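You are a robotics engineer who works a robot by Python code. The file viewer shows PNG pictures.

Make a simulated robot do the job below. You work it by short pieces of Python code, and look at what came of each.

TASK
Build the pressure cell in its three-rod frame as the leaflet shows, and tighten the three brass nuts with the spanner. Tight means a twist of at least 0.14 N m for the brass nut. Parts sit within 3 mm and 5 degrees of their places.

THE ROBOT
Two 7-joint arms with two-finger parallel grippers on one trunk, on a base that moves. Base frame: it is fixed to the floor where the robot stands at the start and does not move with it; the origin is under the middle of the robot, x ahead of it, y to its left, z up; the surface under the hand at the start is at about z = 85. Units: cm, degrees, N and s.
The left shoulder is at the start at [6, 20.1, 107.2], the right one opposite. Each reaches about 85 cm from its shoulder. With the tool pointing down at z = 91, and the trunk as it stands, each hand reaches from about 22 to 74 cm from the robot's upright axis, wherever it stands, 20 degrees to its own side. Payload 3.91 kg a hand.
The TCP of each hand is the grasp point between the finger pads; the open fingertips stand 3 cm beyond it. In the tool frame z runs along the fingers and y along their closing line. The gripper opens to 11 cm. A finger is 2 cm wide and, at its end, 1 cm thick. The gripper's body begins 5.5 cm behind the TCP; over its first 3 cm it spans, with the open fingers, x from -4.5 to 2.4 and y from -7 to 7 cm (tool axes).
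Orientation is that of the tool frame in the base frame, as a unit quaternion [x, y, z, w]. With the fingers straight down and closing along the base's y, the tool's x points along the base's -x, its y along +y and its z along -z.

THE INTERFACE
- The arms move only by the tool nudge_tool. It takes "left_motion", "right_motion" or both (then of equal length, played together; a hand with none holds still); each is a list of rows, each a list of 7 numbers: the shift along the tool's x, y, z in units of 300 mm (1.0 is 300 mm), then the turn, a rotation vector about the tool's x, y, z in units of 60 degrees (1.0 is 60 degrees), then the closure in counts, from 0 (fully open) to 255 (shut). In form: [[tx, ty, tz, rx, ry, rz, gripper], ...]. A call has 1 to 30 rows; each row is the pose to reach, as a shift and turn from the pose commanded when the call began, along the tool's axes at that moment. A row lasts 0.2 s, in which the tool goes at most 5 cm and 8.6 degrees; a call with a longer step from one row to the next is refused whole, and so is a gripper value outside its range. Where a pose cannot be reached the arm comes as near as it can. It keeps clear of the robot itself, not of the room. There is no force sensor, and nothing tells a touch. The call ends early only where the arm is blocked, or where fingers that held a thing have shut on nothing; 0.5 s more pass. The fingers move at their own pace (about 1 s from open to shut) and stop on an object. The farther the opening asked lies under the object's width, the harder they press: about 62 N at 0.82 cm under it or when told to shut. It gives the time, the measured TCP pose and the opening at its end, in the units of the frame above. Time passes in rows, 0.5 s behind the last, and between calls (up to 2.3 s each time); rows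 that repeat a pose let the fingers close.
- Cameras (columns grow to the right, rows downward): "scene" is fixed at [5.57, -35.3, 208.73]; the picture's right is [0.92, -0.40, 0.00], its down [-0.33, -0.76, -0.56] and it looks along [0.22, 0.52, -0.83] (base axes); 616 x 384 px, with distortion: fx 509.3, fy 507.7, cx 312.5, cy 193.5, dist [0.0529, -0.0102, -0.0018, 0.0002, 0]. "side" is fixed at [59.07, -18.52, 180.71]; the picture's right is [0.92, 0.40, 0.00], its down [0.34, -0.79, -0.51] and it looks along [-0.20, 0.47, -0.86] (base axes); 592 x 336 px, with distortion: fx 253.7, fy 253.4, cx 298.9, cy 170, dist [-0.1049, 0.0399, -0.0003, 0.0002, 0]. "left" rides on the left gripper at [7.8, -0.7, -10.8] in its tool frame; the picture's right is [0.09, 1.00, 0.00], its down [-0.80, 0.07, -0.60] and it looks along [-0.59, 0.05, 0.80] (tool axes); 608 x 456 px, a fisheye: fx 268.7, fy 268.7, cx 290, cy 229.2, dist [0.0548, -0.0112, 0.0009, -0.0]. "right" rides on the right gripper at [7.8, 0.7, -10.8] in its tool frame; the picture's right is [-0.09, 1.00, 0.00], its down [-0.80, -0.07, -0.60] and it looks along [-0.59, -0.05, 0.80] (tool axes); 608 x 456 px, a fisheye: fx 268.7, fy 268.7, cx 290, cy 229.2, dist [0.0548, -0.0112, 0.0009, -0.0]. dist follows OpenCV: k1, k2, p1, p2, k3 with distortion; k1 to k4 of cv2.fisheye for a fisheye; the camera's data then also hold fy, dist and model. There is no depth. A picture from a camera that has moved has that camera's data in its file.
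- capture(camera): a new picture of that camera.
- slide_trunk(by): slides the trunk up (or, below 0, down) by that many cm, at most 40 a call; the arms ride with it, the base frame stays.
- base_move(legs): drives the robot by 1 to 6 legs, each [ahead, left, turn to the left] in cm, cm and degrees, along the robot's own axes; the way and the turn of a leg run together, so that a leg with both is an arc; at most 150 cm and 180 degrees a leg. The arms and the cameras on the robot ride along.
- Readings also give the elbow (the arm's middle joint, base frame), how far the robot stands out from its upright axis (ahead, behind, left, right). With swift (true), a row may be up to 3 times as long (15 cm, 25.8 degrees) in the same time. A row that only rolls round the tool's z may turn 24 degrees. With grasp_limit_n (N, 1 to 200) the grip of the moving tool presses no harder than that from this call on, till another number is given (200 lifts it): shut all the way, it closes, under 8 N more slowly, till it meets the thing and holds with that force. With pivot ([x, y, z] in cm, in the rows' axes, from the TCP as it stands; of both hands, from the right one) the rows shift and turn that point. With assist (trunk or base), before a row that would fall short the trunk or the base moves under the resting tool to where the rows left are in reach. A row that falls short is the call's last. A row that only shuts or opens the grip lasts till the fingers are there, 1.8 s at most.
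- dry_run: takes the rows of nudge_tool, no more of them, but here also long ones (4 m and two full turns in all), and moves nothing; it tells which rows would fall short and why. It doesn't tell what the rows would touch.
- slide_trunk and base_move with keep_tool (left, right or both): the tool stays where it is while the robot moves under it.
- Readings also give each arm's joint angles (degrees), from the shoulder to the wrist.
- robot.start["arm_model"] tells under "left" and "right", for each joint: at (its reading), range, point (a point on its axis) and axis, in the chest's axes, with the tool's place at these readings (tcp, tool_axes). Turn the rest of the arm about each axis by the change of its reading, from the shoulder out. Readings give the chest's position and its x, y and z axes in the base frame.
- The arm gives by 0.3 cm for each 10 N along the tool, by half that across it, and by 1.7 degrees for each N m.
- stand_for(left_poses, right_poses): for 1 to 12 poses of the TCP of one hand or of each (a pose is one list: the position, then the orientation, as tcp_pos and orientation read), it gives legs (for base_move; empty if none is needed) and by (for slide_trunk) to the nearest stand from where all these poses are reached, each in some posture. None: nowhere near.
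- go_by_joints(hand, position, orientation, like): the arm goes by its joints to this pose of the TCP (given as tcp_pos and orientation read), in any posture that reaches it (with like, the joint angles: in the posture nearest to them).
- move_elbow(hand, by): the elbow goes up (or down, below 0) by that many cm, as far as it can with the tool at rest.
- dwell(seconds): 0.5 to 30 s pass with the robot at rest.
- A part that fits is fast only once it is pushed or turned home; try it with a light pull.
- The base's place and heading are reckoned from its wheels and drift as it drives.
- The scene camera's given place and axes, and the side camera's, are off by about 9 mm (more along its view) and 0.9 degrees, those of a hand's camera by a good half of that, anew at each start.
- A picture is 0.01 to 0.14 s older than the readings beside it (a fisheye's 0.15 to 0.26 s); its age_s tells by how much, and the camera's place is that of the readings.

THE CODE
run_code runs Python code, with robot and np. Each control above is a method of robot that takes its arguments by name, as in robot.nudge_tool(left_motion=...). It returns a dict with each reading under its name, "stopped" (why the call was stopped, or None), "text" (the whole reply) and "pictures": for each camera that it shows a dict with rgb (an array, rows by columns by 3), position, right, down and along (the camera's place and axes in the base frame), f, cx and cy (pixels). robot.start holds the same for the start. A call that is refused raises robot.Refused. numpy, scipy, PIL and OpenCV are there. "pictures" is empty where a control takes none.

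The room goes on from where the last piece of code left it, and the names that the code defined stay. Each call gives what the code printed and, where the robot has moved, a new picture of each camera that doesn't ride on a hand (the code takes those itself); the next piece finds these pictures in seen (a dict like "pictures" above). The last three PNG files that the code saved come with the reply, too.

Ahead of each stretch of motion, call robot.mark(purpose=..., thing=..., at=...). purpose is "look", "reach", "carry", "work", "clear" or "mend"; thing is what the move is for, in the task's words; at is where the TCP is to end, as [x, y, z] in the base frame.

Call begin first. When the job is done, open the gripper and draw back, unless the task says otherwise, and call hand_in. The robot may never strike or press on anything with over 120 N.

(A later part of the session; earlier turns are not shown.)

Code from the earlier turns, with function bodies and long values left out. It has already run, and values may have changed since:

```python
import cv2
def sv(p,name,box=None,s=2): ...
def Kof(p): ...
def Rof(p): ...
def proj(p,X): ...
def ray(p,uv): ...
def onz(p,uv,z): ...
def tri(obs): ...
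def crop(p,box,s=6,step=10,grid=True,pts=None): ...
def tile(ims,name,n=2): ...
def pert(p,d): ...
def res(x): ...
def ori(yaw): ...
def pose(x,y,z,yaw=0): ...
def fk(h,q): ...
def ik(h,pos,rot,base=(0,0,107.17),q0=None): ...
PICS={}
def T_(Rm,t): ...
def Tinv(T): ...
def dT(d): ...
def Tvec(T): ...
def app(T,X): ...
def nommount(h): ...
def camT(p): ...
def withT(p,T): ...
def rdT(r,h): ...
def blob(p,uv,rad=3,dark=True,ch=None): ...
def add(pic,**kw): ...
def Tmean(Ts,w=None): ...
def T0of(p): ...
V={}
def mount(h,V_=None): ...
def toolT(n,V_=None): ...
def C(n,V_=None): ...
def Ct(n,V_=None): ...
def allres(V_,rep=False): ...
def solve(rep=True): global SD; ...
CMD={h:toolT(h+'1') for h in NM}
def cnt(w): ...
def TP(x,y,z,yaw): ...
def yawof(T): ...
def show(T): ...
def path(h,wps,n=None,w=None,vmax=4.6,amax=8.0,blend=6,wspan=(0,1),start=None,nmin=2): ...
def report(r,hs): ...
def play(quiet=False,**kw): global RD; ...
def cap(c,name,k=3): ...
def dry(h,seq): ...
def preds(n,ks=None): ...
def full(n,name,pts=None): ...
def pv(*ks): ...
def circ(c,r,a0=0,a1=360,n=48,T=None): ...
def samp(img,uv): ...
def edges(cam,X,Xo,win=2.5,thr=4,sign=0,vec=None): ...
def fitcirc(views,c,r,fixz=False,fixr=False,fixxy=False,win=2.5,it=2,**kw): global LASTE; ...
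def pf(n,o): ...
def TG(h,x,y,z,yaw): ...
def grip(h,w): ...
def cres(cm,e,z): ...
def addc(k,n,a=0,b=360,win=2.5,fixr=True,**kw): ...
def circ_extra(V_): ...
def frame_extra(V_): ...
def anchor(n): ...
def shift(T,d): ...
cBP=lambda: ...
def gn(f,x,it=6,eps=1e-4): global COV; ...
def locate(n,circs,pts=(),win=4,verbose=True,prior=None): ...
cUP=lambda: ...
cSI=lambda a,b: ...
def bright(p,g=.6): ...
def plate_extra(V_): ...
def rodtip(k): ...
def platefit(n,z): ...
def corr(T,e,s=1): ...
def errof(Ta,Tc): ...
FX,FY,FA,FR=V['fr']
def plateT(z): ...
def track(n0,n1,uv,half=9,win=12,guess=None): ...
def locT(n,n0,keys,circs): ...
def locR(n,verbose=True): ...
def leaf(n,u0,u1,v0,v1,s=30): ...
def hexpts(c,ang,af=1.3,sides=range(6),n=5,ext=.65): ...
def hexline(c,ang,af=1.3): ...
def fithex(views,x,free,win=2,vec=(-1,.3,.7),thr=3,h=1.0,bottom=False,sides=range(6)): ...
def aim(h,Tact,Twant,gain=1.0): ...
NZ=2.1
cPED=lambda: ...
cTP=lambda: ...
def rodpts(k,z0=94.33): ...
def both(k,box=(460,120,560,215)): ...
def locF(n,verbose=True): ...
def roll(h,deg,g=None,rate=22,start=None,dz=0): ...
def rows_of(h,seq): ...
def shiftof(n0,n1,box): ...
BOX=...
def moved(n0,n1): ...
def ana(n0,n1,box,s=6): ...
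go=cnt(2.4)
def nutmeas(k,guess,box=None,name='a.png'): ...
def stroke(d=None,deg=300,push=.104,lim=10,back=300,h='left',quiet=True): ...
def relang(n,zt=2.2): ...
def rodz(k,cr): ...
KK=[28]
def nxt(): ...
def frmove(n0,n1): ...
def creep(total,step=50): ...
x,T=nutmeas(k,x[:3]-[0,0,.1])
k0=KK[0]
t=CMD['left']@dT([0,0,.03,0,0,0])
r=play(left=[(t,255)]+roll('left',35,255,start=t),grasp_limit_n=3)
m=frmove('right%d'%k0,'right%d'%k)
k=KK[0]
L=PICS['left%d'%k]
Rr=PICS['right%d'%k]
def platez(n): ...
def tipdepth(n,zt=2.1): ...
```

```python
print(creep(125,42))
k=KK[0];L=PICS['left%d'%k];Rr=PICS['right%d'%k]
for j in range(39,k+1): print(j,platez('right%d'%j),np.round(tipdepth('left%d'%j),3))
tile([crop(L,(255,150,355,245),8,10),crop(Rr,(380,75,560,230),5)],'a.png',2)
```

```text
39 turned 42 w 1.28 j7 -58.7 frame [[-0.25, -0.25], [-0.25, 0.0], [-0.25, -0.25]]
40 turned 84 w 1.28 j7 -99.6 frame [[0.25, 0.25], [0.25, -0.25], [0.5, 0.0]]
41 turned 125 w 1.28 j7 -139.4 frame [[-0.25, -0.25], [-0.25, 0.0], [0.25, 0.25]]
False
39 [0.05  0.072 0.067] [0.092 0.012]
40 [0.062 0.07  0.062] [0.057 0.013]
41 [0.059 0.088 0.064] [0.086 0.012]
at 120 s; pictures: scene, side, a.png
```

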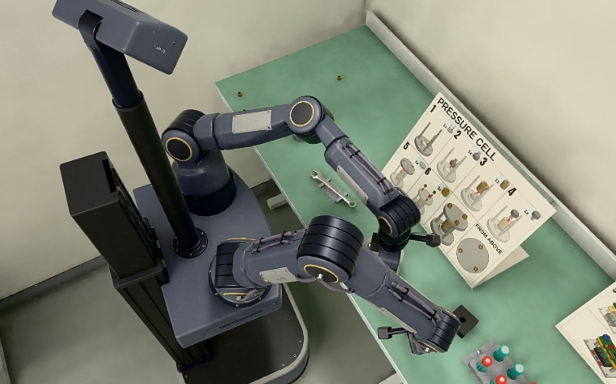

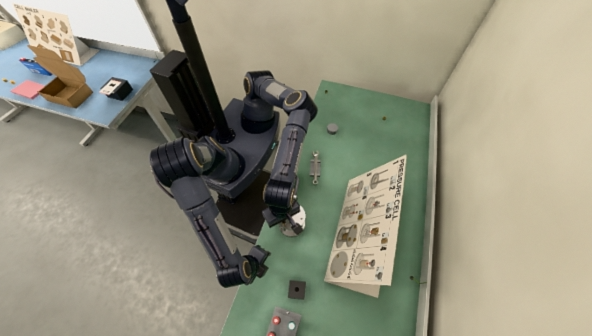

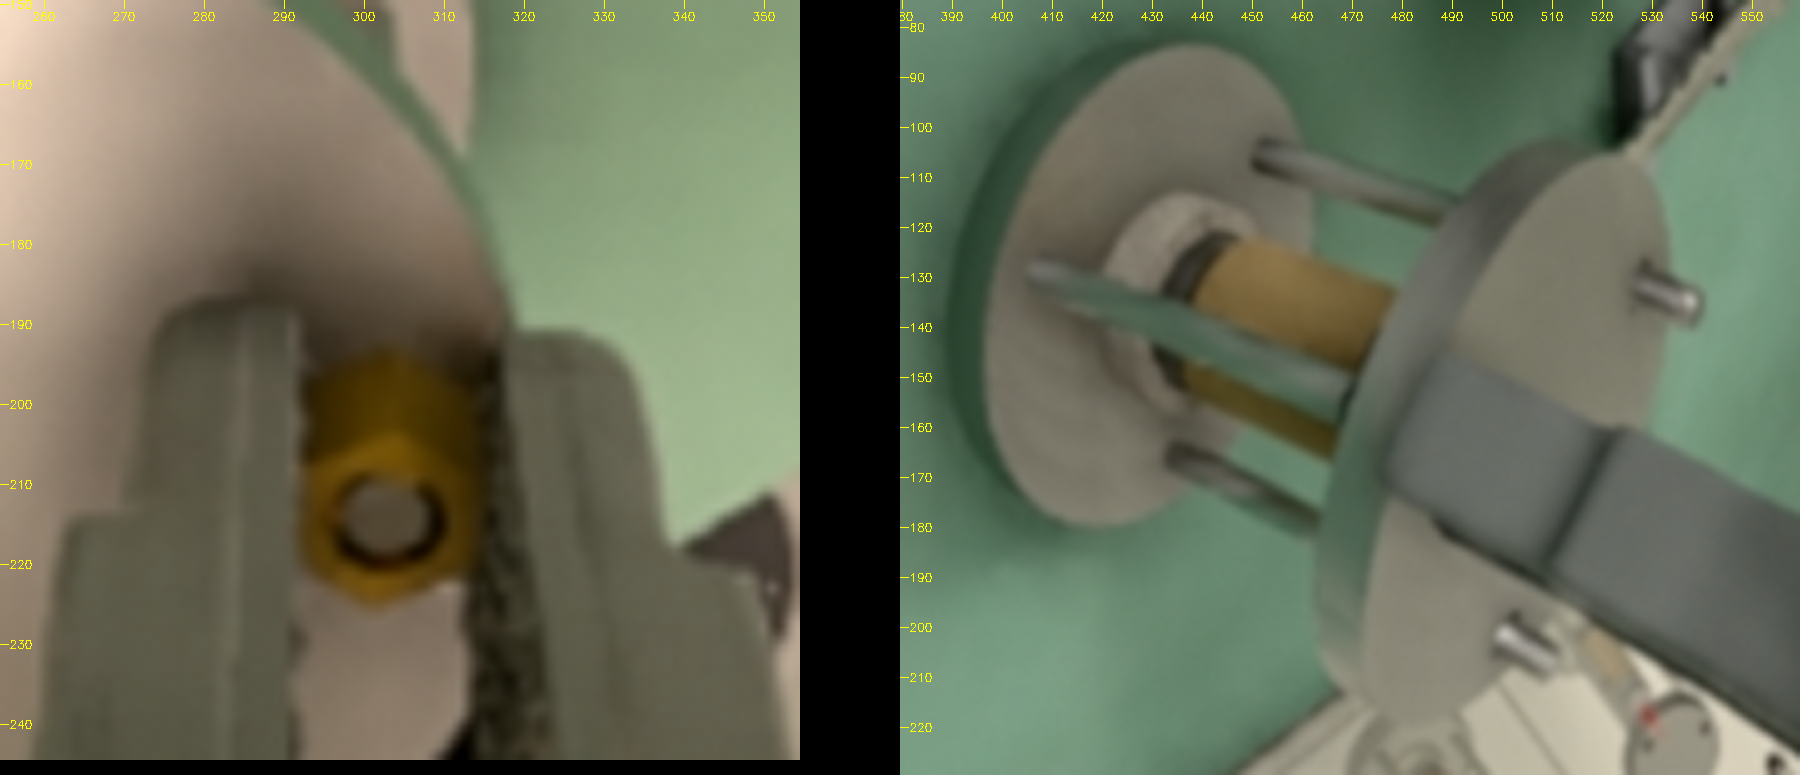

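```python
r=play(left=[(CMD['left'],go)]+roll('left',-300,go,rate=23.5))
k=nxt();both(k);x,T=nutmeas(k,x[:3]-[0,0,.1])
def sideview(n,ctr,w=2.2,z0=92.8,z1=96.8,s=110):
    c=C(n);d=np.array([*ctr[:2],0])-c['position'];d[2]=0;d/=np.linalg.norm(d);rt=np.array([d[1],-d[0],0])
    uu,zz=np.meshgrid(np.linspace(-w/2,w/2,int(w*s)),np.linspace(z1,z0,int((z1-z0)*s)))
    X=np.array([*ctr[:2],0])+uu[...,None]*rt+zz[...,None]*np.array([0,0,1.])
    a=np.clip(samp(c['rgb'],proj(c,X.reshape(-1,3)).reshape(*uu.shape,2))*1.5,0,255).astype(np.uint8).copy()
    for z in np.arange(np.ceil(z0*2)/2,z1,.5): cv2.line(a,(0,int((z1-z)*s)),(8,int((z1-z)*s)),(255,0,0),1);cv2.putText(a,'%.1f'%z,(9,int((z1-z)*s)+4),0,.35,(255,0,0),1)
    return a
tile([sideview('right%d'%j,V['R1t']) for j in (19,24,25,26,27,33,k)],'b.png',7)
```

```text
left cmd [42.19, 7.31, 97.95, 83.1, -0.38, -0.2] rd [41.72, 6.97, 97.81, 83.03, 0.16, -0.01] d [-0.47 -0.34 -0.14] w 2.38 q [-53.1, 72.2, 7.3, 49.5, -18.6, 76.1, 146.9]
t 123.6 stopped None chest [2.91, 34.88, 107.01]
pose [42.01, 6.86, 97.72, 83.0, -0.04, 0.18] nut [ 42.01   6.83  95.73 173.31   1.33] stereo [42.01  6.85 95.73] [[0.1, 0.1], [-0.1, 0.1]] tool [ 0.03 -0.01  1.99] rel ang 0.3 tip depth 0.04 ur (501.55, 172.82)
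at 124 s; pictures: scene, side, a.png, b.png
```

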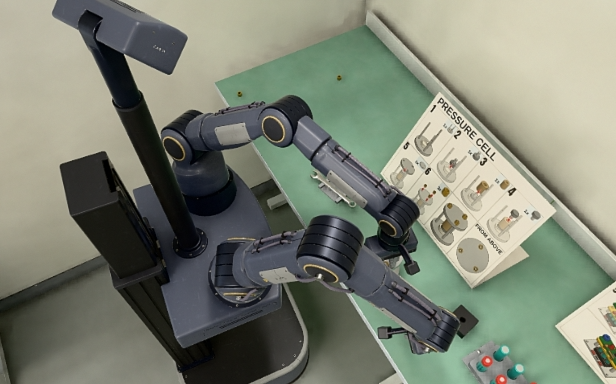

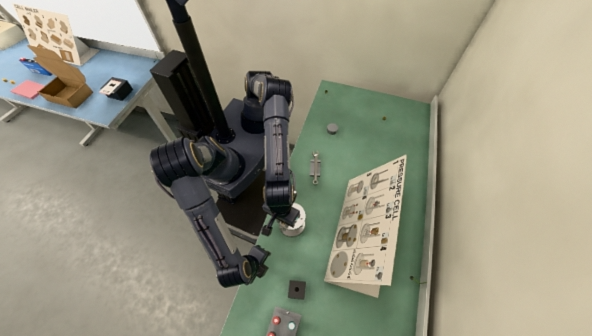

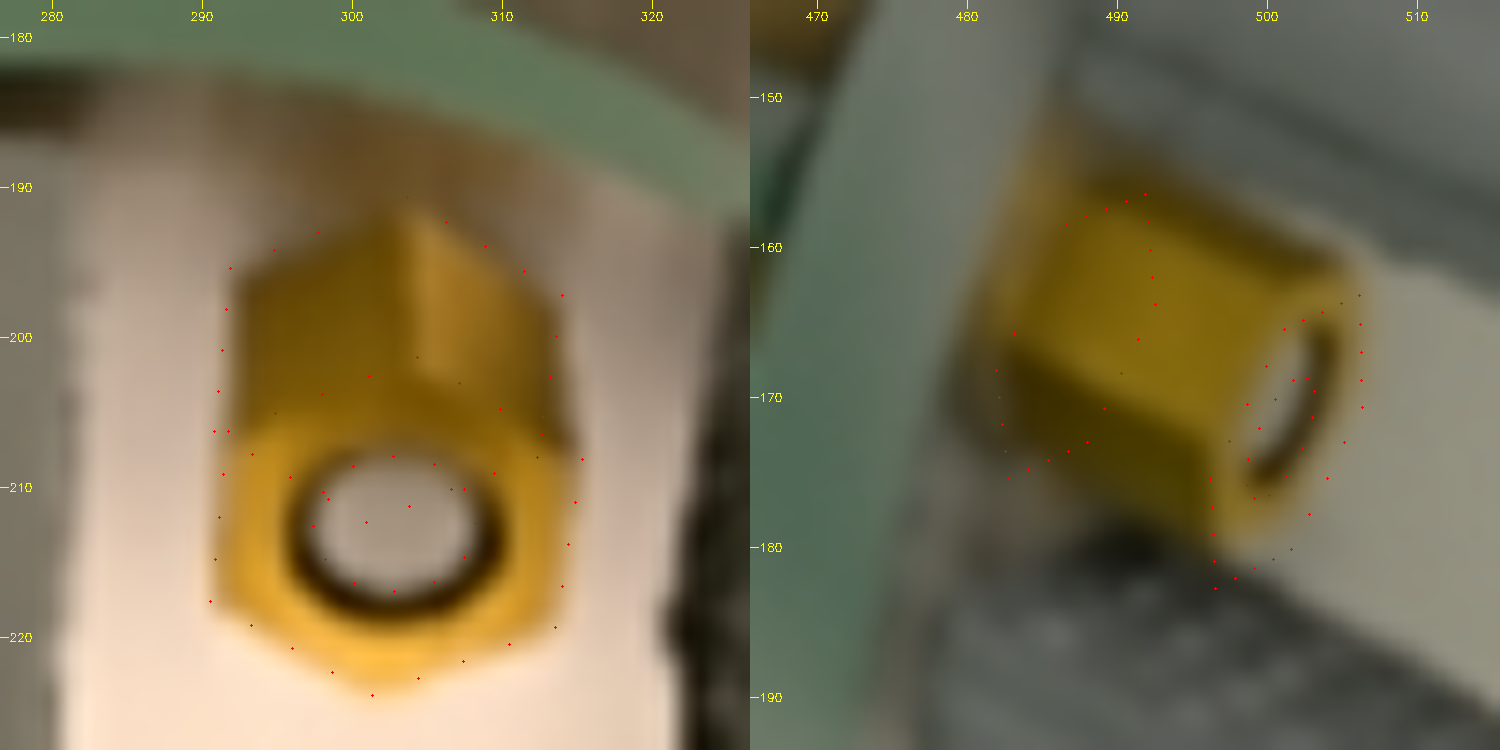

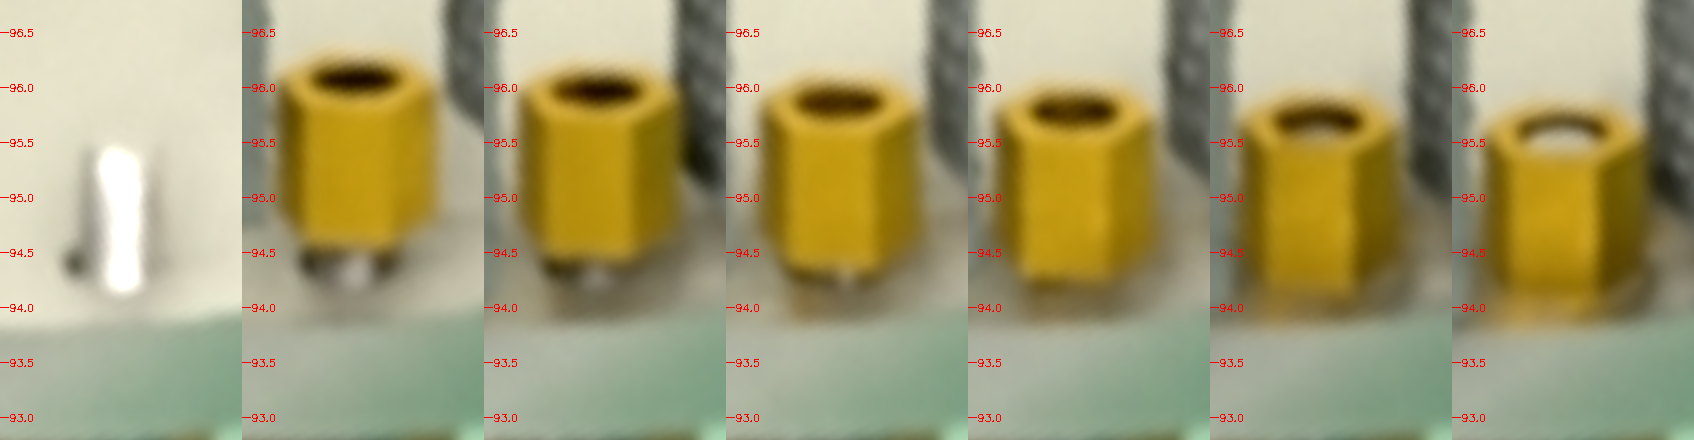

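```python
k0=KK[0]
t=CMD['left']@dT([0,0,-.03,0,0,0])
r=play(left=[(t,255)]+roll('left',35,255,start=t),grasp_limit_n=3)
k=nxt();both(k);m=frmove('right%d'%k0,'right%d'%k);print(m)
if r['left_width']<1.33 and np.abs(m).max()<2.5: print(creep(105,35))
k=KK[0];L=PICS['left%d'%k];Rr=PICS['right%d'%k]
for j in range(k0,k+1): print(j,platez('right%d'%j))
tile([crop(L,(255,150,355,245),8,10),crop(Rr,(380,75,560,230),5)],'a.png',2)
```

```text
left cmd [42.19, 7.31, 97.98, 48.1, -0.38, -0.2] rd [41.79, 6.96, 97.79, 47.65, -0.01, -0.26] d [-0.4  -0.35 -0.19] w 1.26 q [-50.1, 72.7, 14.8, 49.4, -25.5, 77.4, 114.4]
t 125.6 stopped None chest [2.88, 34.85, 106.97]
[[-2.75, 0.0], [0.25, 0.0], [0.25, 0.25]]
42 [0.065 0.072 0.067]
43 [0.07  0.079 0.034]
at 126 s; pictures: scene, side, a.png
```

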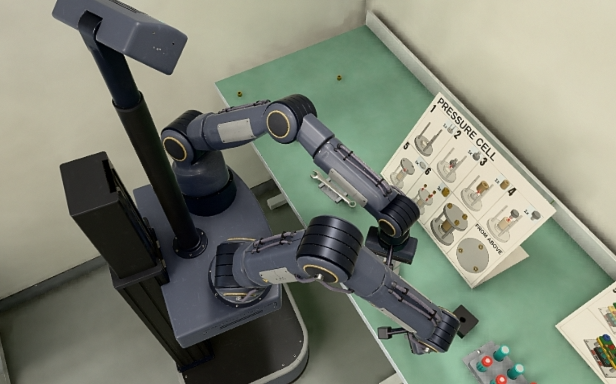

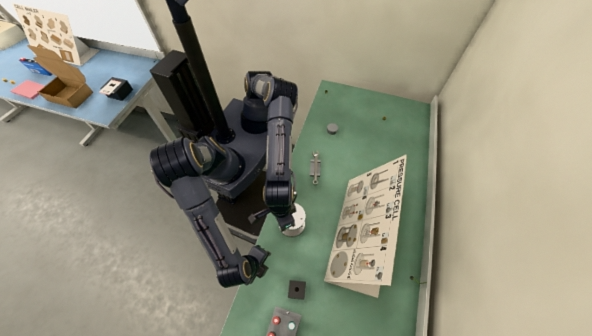

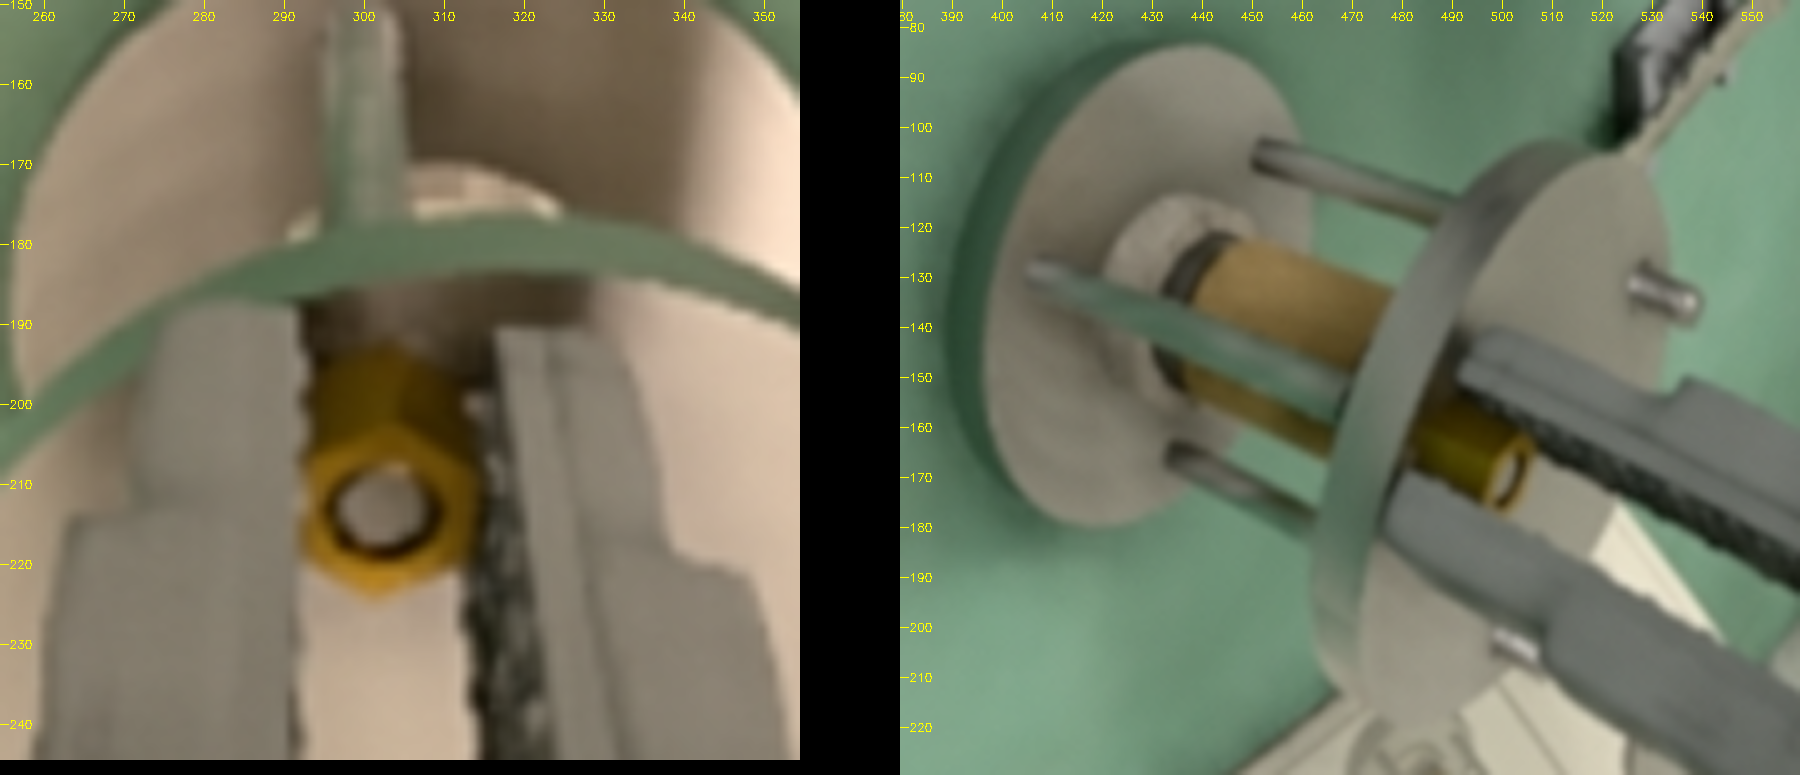

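```python
tile([ana('right34','right43',(380,70,560,235),4),ana('right33','right42',(380,70,560,235),4),ana('right32','right41',(380,70,560,235),4),ana('right27','right33',(380,70,560,235),4)],'a.png',2)
def plate6(n):
    c=C(n);o=[]
    for a,b,z in ((70,100,94.33),(110,150,94.33),(165,195,93.33),(195,225,93.33),(262,285,93.33),(285,305,93.33),(195,225,94.33),(290,310,94.33)):
        try:
            q=fitcirc([(c,a,b)],[*V['TPL'][:2],z+.06],5.0,fixxy=True,fixr=True,vec=(-1,1,0) if z<94 or a<160 else (-.4,-.3,-.3),thr=1.5);o.append(q[0][2]-z if q[2]>10 else np.nan)
        except Exception as e:o.append(np.nan)
    return np.round(o,3)
import warnings;warnings.simplefilter('ignore')
for j in [19,24,27,32,33,34,37,38,39,40,41,42,43]: print(j,plate6('right%d'%j))
```

```text
19 [0.024 0.055 0.078 0.078 0.084 0.077 0.068 0.095]
24 [0.027 0.057 0.095 0.094 0.11  0.084 0.086 0.123]
27 [0.054 0.062 0.074 0.084 0.11  0.085 0.07  0.117]
32 [0.04  0.064 0.057 0.073 0.116 0.086 0.074 0.078]
33 [0.036 0.066 0.072 0.084 0.092 0.077 0.069 0.098]
34 [0.017 0.063 0.089 0.084 0.12  0.089 0.073 0.088]
37 [0.03  0.059 0.077 0.082 0.105 0.082 0.073 0.1  ]
38 [0.032 0.061 0.079 0.071 0.085 0.064 0.067 0.111]
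39 [0.034 0.053 0.072 0.071 0.074 0.045 0.059 0.069]
40 [0.051 0.07  0.072 0.067 0.067 0.055 0.059 0.085]
41 [0.048 0.067 0.089 0.088 0.102 0.044 0.081 0.077]
42 [0.03  0.073 0.072 0.072 0.073 0.06  0.055 0.085]
43 [0.069 0.069 0.096 0.063 0.041 0.021 0.049 0.033]
at 126 s; pictures: a.png
```

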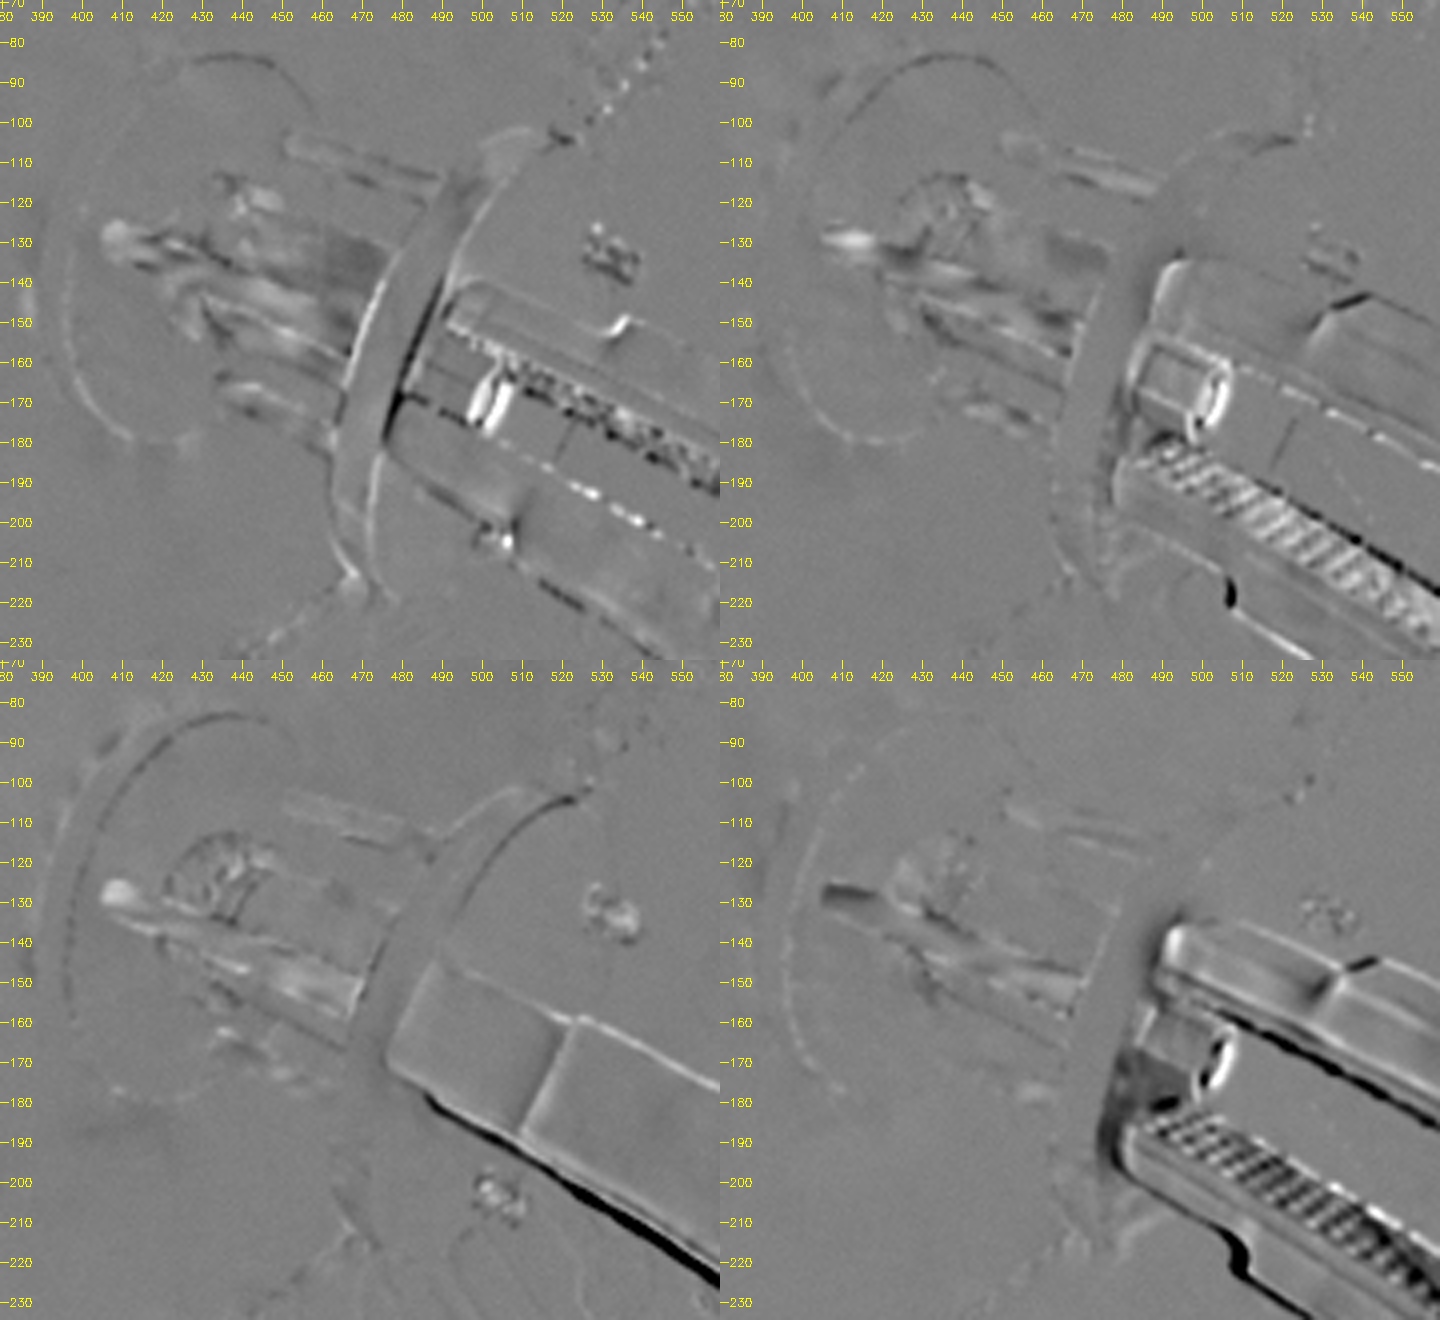

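```python
for n in('left19','left1'):
    print(n,fithex([C(n)],[*V['N2'],5,1.33],[0,1,3],sides=range(6) if n=='left1' else [0,1,2,3]))
print('N3',fithex([C(n) for n in('left1','left2','left3','left9','left13')],[*V['N3'],5,1.33],[0,1,3],bottom=True,h=1.2),fithex([C(n) for n in('left1','left2','left3','left9','left13')],[*V['N3'],35,1.33],[0,1,3],bottom=True,h=1.2))
robot.mark(purpose='clear',thing='first brass nut',at=[42,7,103])
T=CMD['left']
play(left=[(T,cnt(3.0))],grasp_limit_n=20,quiet=True)
n=V['N2']
robot.mark(purpose='reach',thing='second brass nut',at=[n[0],n[1],88.0])
EN=np.array([-.08,-.24,.03,-.3,.25,.33])
t=corr(TP(n[0],n[1],90.2,36),EN,-1)
a=path('left',[shift(T,[0,0,6]),shift(t,[0,0,8]),t],blend=5)
dry('left',a)
r=play(left=a)
k=nxt();L,Rr=both(k);print(k);full('left%d'%k,'l.png')
tile([crop(L,(275,165,330,220),12,5),crop(Rr,(380,75,560,230),5)],'a.png',2)
print(plate6('right%d'%k))
```

```text
left19 (array([30.6149068 , 85.14668446, 85.92961967, -2.52321181,  1.33      ]), 0.17, 15)
left1 (array([ 30.60052913,  85.06671663,  85.92961967, -11.03313129,
         1.33      ]), 0.46, 30)
N3 (array([63.86366934, 78.58215929, 85.91506624, -9.91392697,  1.33      ]), 0.49, 187) (array([63.87854857, 78.58748238, 85.91506624, 42.4074504 ,  1.33      ]), 0.46, 186)
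every row is in reach
left cmd [30.69, 85.31, 90.17, 36.3, -0.25, -0.33] rd [30.4, 85.15, 89.99, 36.0, 0.18, -0.18] d [-0.29 -0.16 -0.18] w 3.08 q [31.8, 17.6, -24.0, 110.6, -7.1, 37.1, -12.6]
t 132.4 stopped None chest [2.86, 35.0, 107.16]
44
[ 0.077  0.086  0.08   0.062  0.027 -0.002  0.045  0.006]
at 132 s; pictures: scene, side, l.png, a.png
```

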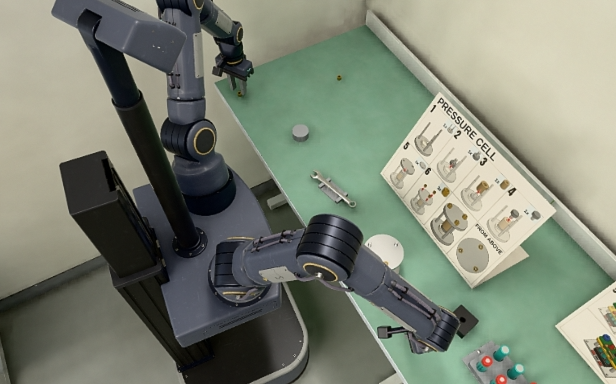

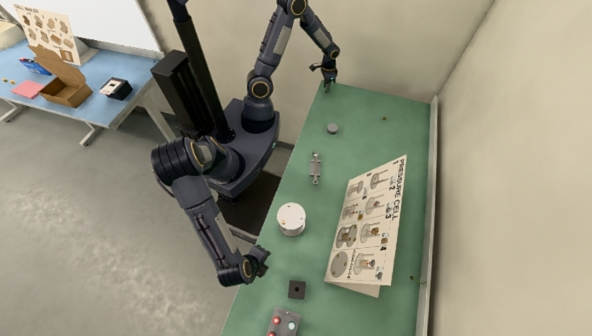

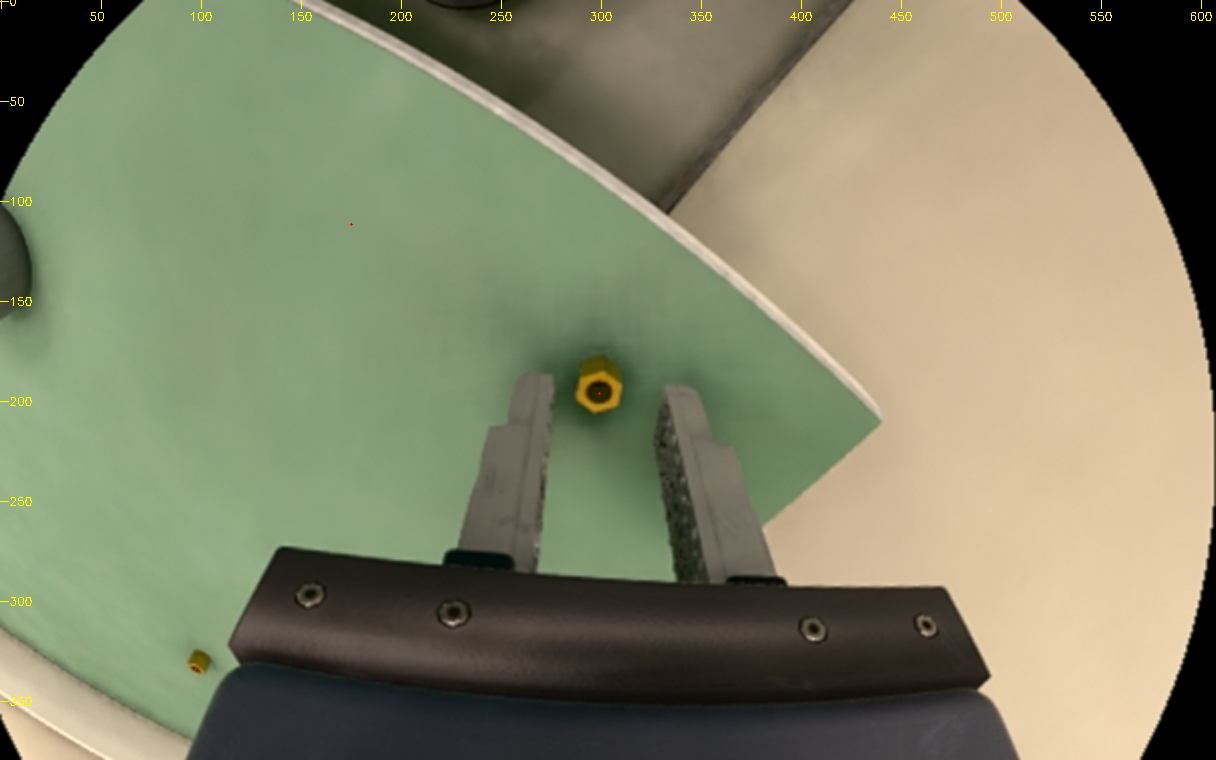

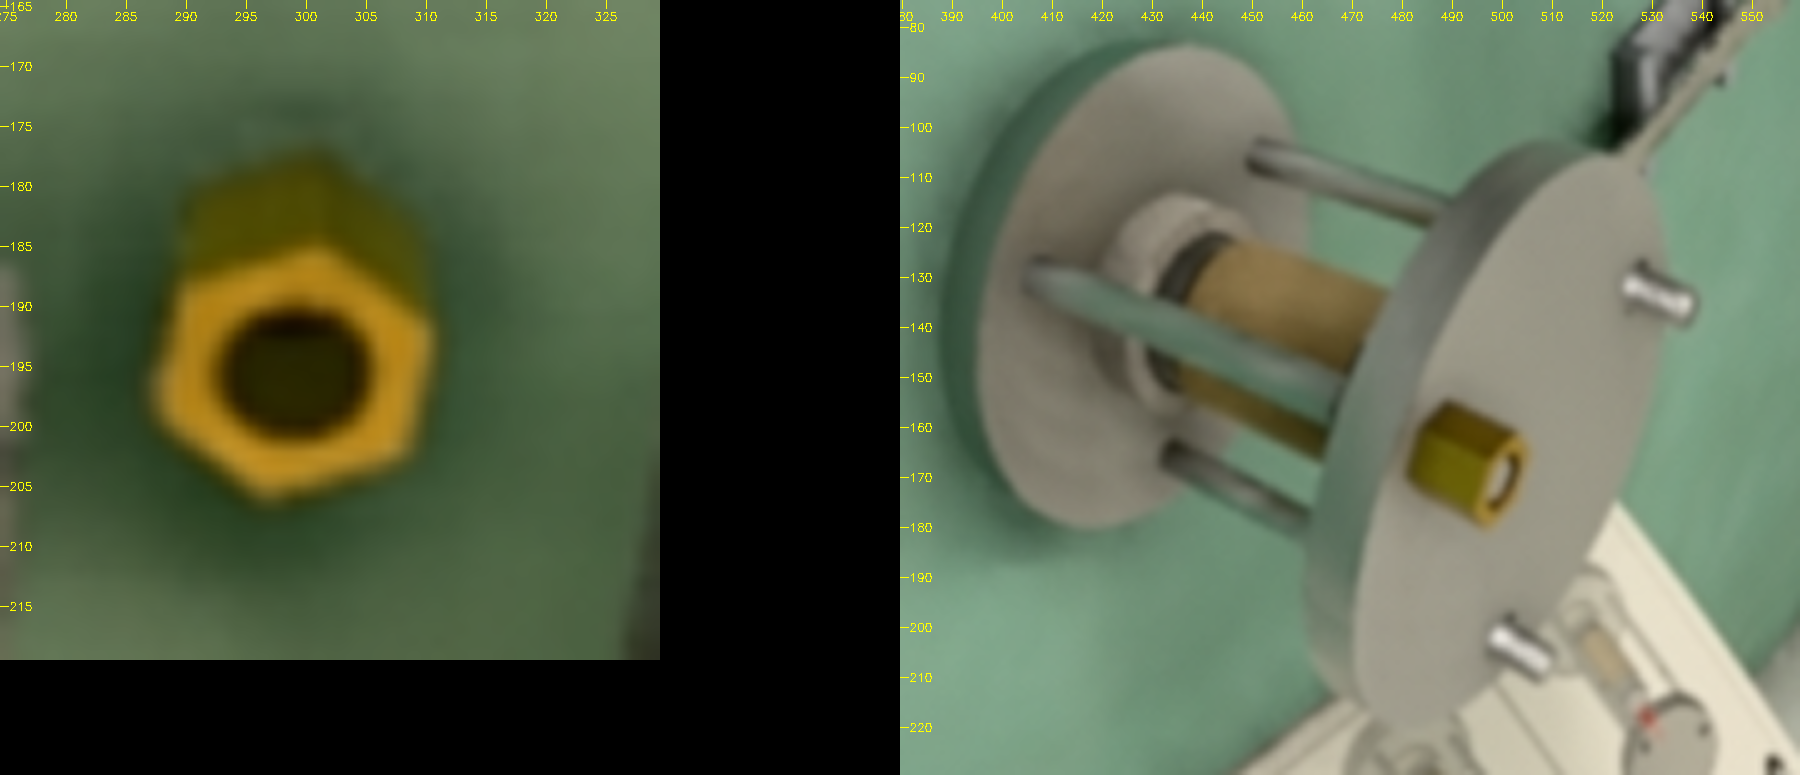

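```python
print('bg',shiftof('right19','right44',BOX['leaf5']),shiftof('right19','right44',BOX['leaf6']),shiftof('right19','right44',BOX['rest']))
d=toolT('right19')[:3,3]-toolT('right44')[:3,3];print('frame shift',d)
cr=withT(PICS['right44'],toolT('right19')@mount('right'))
bp=pf('bp',fitcirc([cr],V['BP'][:3],V['BP'][3],fixz=True,fixr=True,vec=(-1,.7,0),thr=3))
def rodsof(x,y,a): return {k:np.array([x+FR*np.cos(np.radians(a+120*i)),y+FR*np.sin(np.radians(a+120*i))]) for i,k in enumerate(['R3','R2','R1'])}
c19=C('right19');ob=[]
for kk,z,hf in (('R2',94.9,9),('R3',94.9,8),('R2',86.3,7),('R3',86.3,7),('R1',86.3,8)):
    u=proj(c19,[*V[kk+'t'][:2],z])[0];b=(int(u[0])-hf,int(u[1])-hf,int(u[0])+hf,int(u[1])+hf);s=shiftof('right19','right44',b)[0];ob.append((kk,z,u+s));print(kk,z,s)
def f(y):
    rr=rodsof(*y);return np.r_[np.concatenate([proj(cr,[*rr[kk],z])[0]-u for kk,z,u in ob])/.3,(y[:2]-bp[:2])/.02]
y=gn(f,V['fr'][:3]);print(y,f(y).round(1))
def setframe(x,y,a):
    dd=np.array([x,y])-V['fr'][:2];V['fr'][:3]=x,y,a
    for kk in('BP','SO','TPL'): V[kk][:2]+=dd
    for kk,p in rodsof(x,y,a).items(): V[kk+'t'][:2]=p;V[kk+'b'][:2]=p
V0={k:v.copy() for k,v in V.items()}
setframe(*y)
def nutpick(n,key,a0):
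    o=fithex([C(n)],[*V[key],a0,1.35],[0,1,3],win=4)[0];uv=proj(C(n),o[:3])[0]
    return o,uv
o,uv=nutpick('left44','N2',-2.5)
T=locate('left44',[],[(V['N2'],uv),(V['N2'],uv),(V['N3'],blob(PICS['left44'],(97,334.5),3))])
o=pf('hex',fithex([C('left44')],o,[0,1,3,4]));print(app(Tinv(T),o[:3]))
```

```text
bg (array([-0.09,  0.05]), 0.999) (array([-0.12,  0.02]), 0.999) (array([-0.01,  0.01]), 0.999)
frame shift [-0.10507583  0.01037654 -0.01744117]
bp [43.303 10.517 85.986  5.015] (0.1, 40)
R2 94.9 [ 0.25 -0.65]
R3 94.9 [-0.27 -0.51]
R2 86.3 [ 0.13 -0.51]
R3 86.3 [-1.23 -0.78]
R1 86.3 [ 0.55 -1.92]
[43.30832383 10.51499076  7.16130264] [ 0.1  0.1 -0.2  0.1  0.4 -0.   2.   0.8 -1.7 -1.   0.3 -0.1]
left44 pose [30.42, 85.17, 90.05, 36.03, 0.16, -0.18] d [-0.04  0.01 -0.02 -0.02  0.01  0.04] [] [[0.0, 0.0], [0.0, 0.0], [-0.0, -0.0]]
hex [30.614 85.072 85.93   1.85   1.349] (0.05, 30)
[-0.09638168 -0.17539185  4.12563517]
at 132 s; pictures: none, as the robot has not moved
```

```python
EF=np.array([-.33,-.46,-.26,-.4,.3,.25])
def pick_and_hover(T,o,yaw,rodkey,thing,yawF):
    want=TP(o[0],o[1],o[2]+NZ,yaw);t=aim('left',T,want)
    r=play(left=path('left',[t],vmax=1.2,w=2.4)+[(t,255)],grasp_limit_n=20)
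    assert 1.15<r['left_width']<1.36
    rod=V[rodkey]
    robot.mark(purpose='carry',thing=thing,at=[rod[0],rod[1],98.1])
    tg=corr(TP(rod[0],rod[1],95.5+3.3+.35,yawF),EF,-1)
    return t,tg
t,tg=pick_and_hover(T,o,31.85,'R2t','second brass nut',98)
a=path('left',[shift(t,[0,0,12]),shift(tg,[0,0,5]),tg],blend=6)
r=play(left=a)
def hovercheck(k,rodkey):
    L=PICS['left%d'%k];Rr=PICS['right%d'%k];T=locF('left%d'%k);c=C('left%d'%k);cr=C('right%d'%k);y=yawof(T)
    o=fithex([c],[*app(T,[0,0,NZ]),y+90,1.33],[0,1],sides=[4,5],vec=(0,0,1),win=3)[0];nt=o[:3]
    print('nut',nt.round(2),'in tool',app(Tinv(T),nt).round(2),'rod',V[rodkey].round(2),'need',(V[rodkey]-nt)[:2].round(2))
    M=np.vstack([hexline(nt,y+90),hexline(nt-[0,0,1.2],y+90)]+[rodpts(k,94.38) for k in('R1t','R2t','R3t')]+[circ(V['TPL'][:3],5,n=90),circ(V['BP'][:3],5,n=90)]+[circ(V[k],.38,n=12) for k in('R1b','R2b','R3b')])
    u=proj(c,M);x0,y0=(u.min(0)-6).astype(int);x1,y1=(u.max(0)+6).astype(int)
    tile([crop(L,(x0,y0,x1,min(y1,295)),6,10,pts=u)],'a.png',1)
    v=proj(cr,nt)[0].astype(int)
    tile([crop(Rr,(v[0]-45,v[1]-35,v[0]+20,v[1]+25),11,pts=proj(cr,M)),crop(Rr,(v[0]-45,v[1]-35,v[0]+20,v[1]+25),11)],'b.png',2)
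    return T,nt
k=nxt();both(k);T,nt=hovercheck(k,'R2t')
```

```text
left cmd [30.89, 85.22, 88.15, 32.12, -0.42, -0.12] rd [30.91, 85.02, 87.99, 31.69, -0.14, 0.08] d [ 0.02 -0.2  -0.16] w 1.25 q [33.1, 21.0, -22.7, 110.7, -7.0, 33.7, -16.0]
t 134.3 stopped None chest [2.86, 35.0, 107.16]
left cmd [41.35, 14.0, 99.41, 98.4, -0.3, -0.25] rd [40.98, 13.83, 99.36, 98.27, 0.41, -0.05] d [-0.37 -0.17 -0.05] w 1.25 q [-47.7, 59.7, 10.4, 69.0, -22.2, 69.9, 163.7]
t 139.7 stopped None chest [2.9, 34.84, 107.15]
left45 pose [41.15, 13.58, 99.41, 98.3, 0.27, 0.4] d [ 0.25 -0.14 -0.11 -0.01 -0.51 -0.  ] [(11, 0.89), (42, 0.22)] []
nut [41.16 13.53 97.31] in tool [0.07 0.01 2.1 ] rod [41.02 13.54 95.41] need [-0.15  0.01]
at 140 s; pictures: scene, side, a.png, b.png
```

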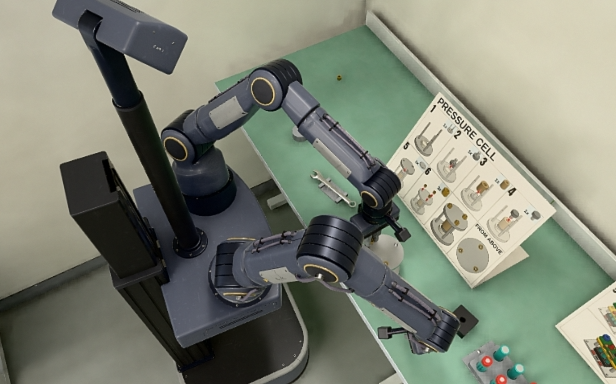

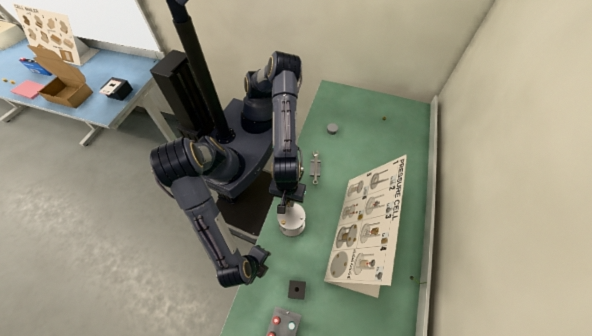

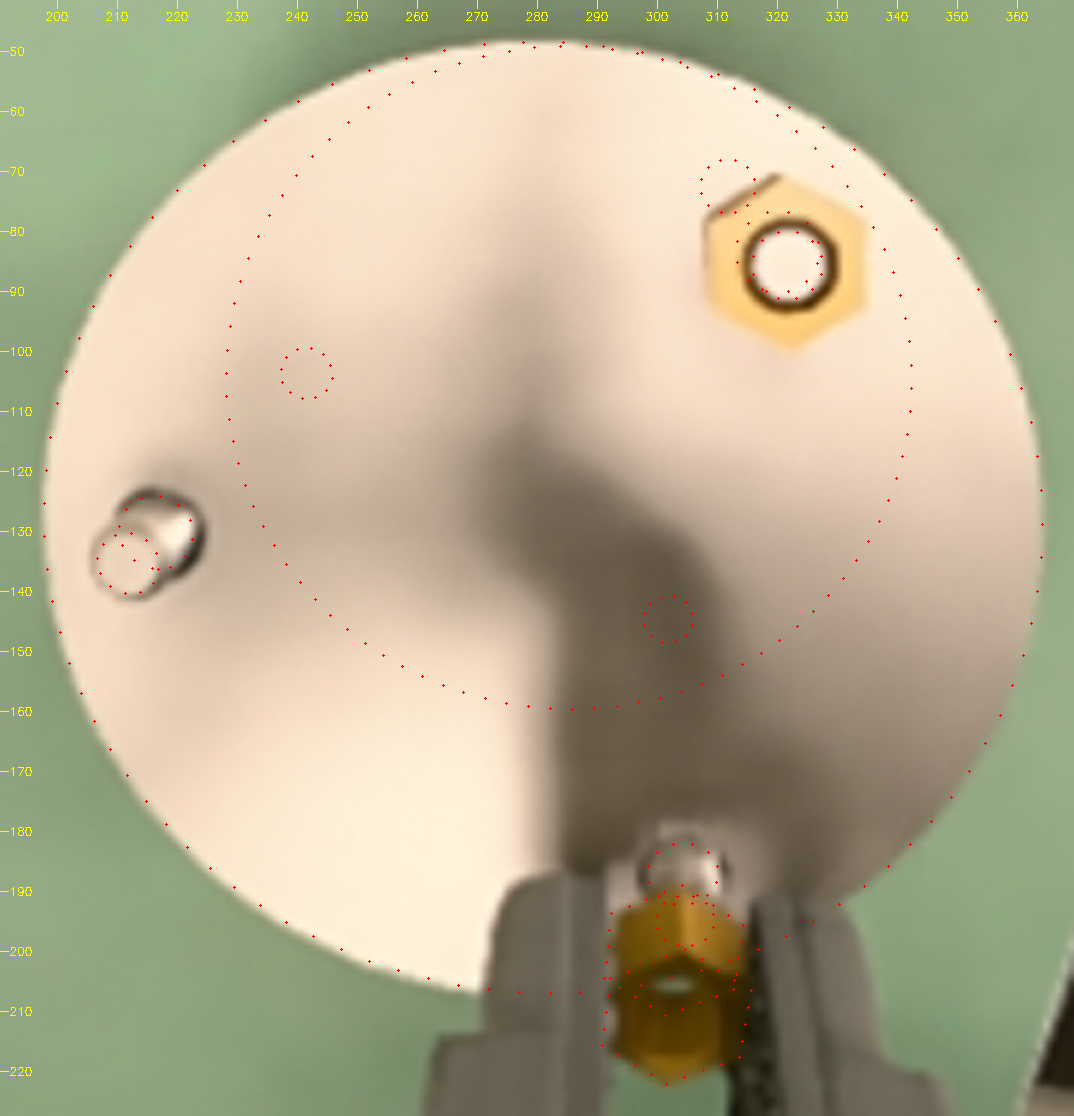

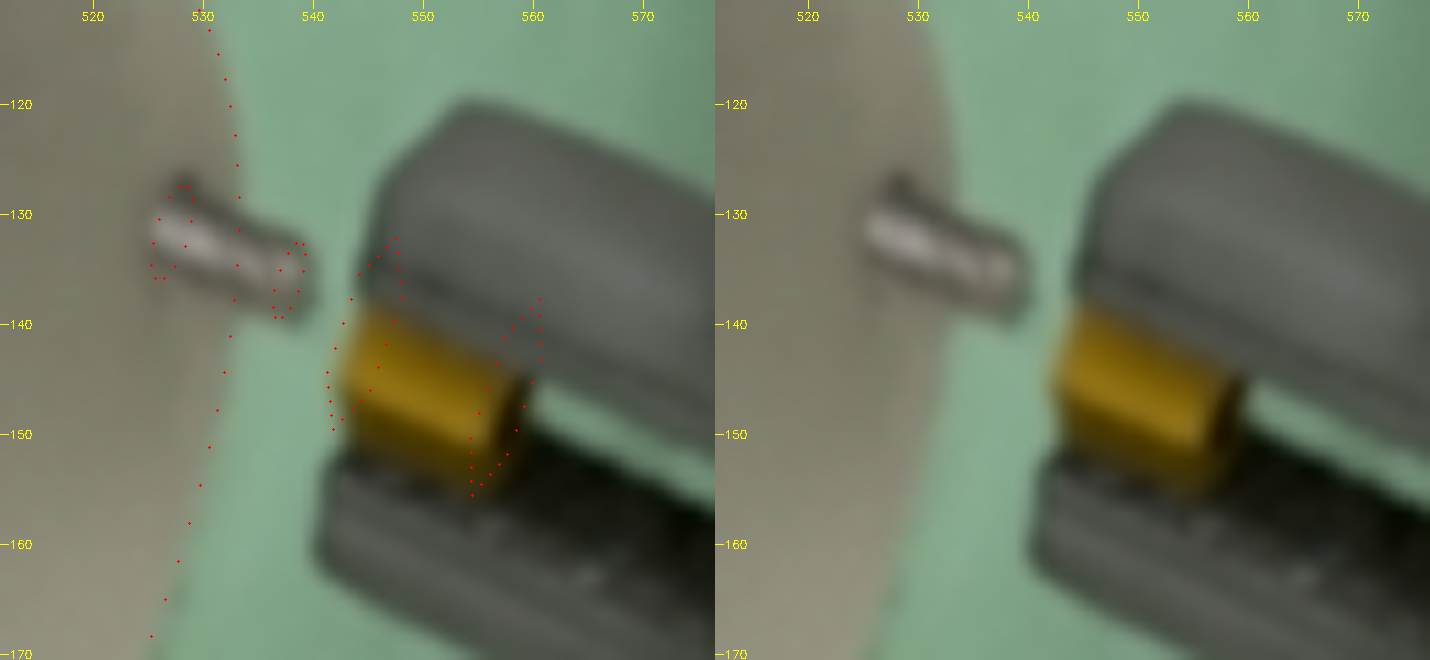

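```python
for kk in('R1t','R2t','R3t'): V[kk][2]=95.48
V['TPL'][2]=94.37
T=CMD['left']
tg=shift(T,[-.14,.01,-.45])
r=play(left=path('left',[tg,shift(tg,[0,0,-.95])],vmax=.3,blend=.1))
def locF(n,verbose=True,pts=()):
    T0=T0of(PICS[n]);PICS[n]['T0']=T0;c=C(n);cpos=c['position'];cs=[cTP()]
    aa=np.arange(0,360,5);X=circ(V['BP'][:3],5,0,355,72);Y=onz(c,proj(c,X),93.37);vis=np.linalg.norm(Y[:,:2]-V['TPL'][:2],axis=1)>5.45
    Y=onz(c,proj(c,X),94.37);vis&=np.linalg.norm(Y[:,:2]-V['TPL'][:2],axis=1)>5.45
    if vis.sum()>10:
        a=np.degrees(np.arctan2(cpos[1]-V['BP'][1],cpos[0]-V['BP'][0]));hw=vis.sum()*2.5
        cs.append((V['BP'],a-hw,a+hw,dict(vec=(-1,1,0),thr=2)))
    return locate(n,cs,pts,verbose=verbose,win=6)
k=nxt();both(k);T,nt=hovercheck(k,'R2t')
```

```text
left cmd [41.21, 14.01, 98.01, 98.4, -0.3, -0.25] rd [40.79, 13.64, 98.03, 98.28, 0.32, 0.02] d [-0.42 -0.37  0.02] w 1.25 q [-46.8, 60.8, 11.6, 69.9, -23.8, 68.4, 164.9]
t 141.2 stopped None chest [2.89, 34.87, 107.2]
left46 pose [41.01, 13.63, 98.14, 98.33, 0.3, -0.12] d [ 0.06 -0.15 -0.07 -0.02  0.09 -0.03] [(38, 0.1)] []
nut [41.02 13.55 96.04] in tool [0.07 0.01 2.1 ] rod [41.02 13.54 95.48] need [-0.   -0.01]
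at 141 s; pictures: scene, side, a.png, b.png
```

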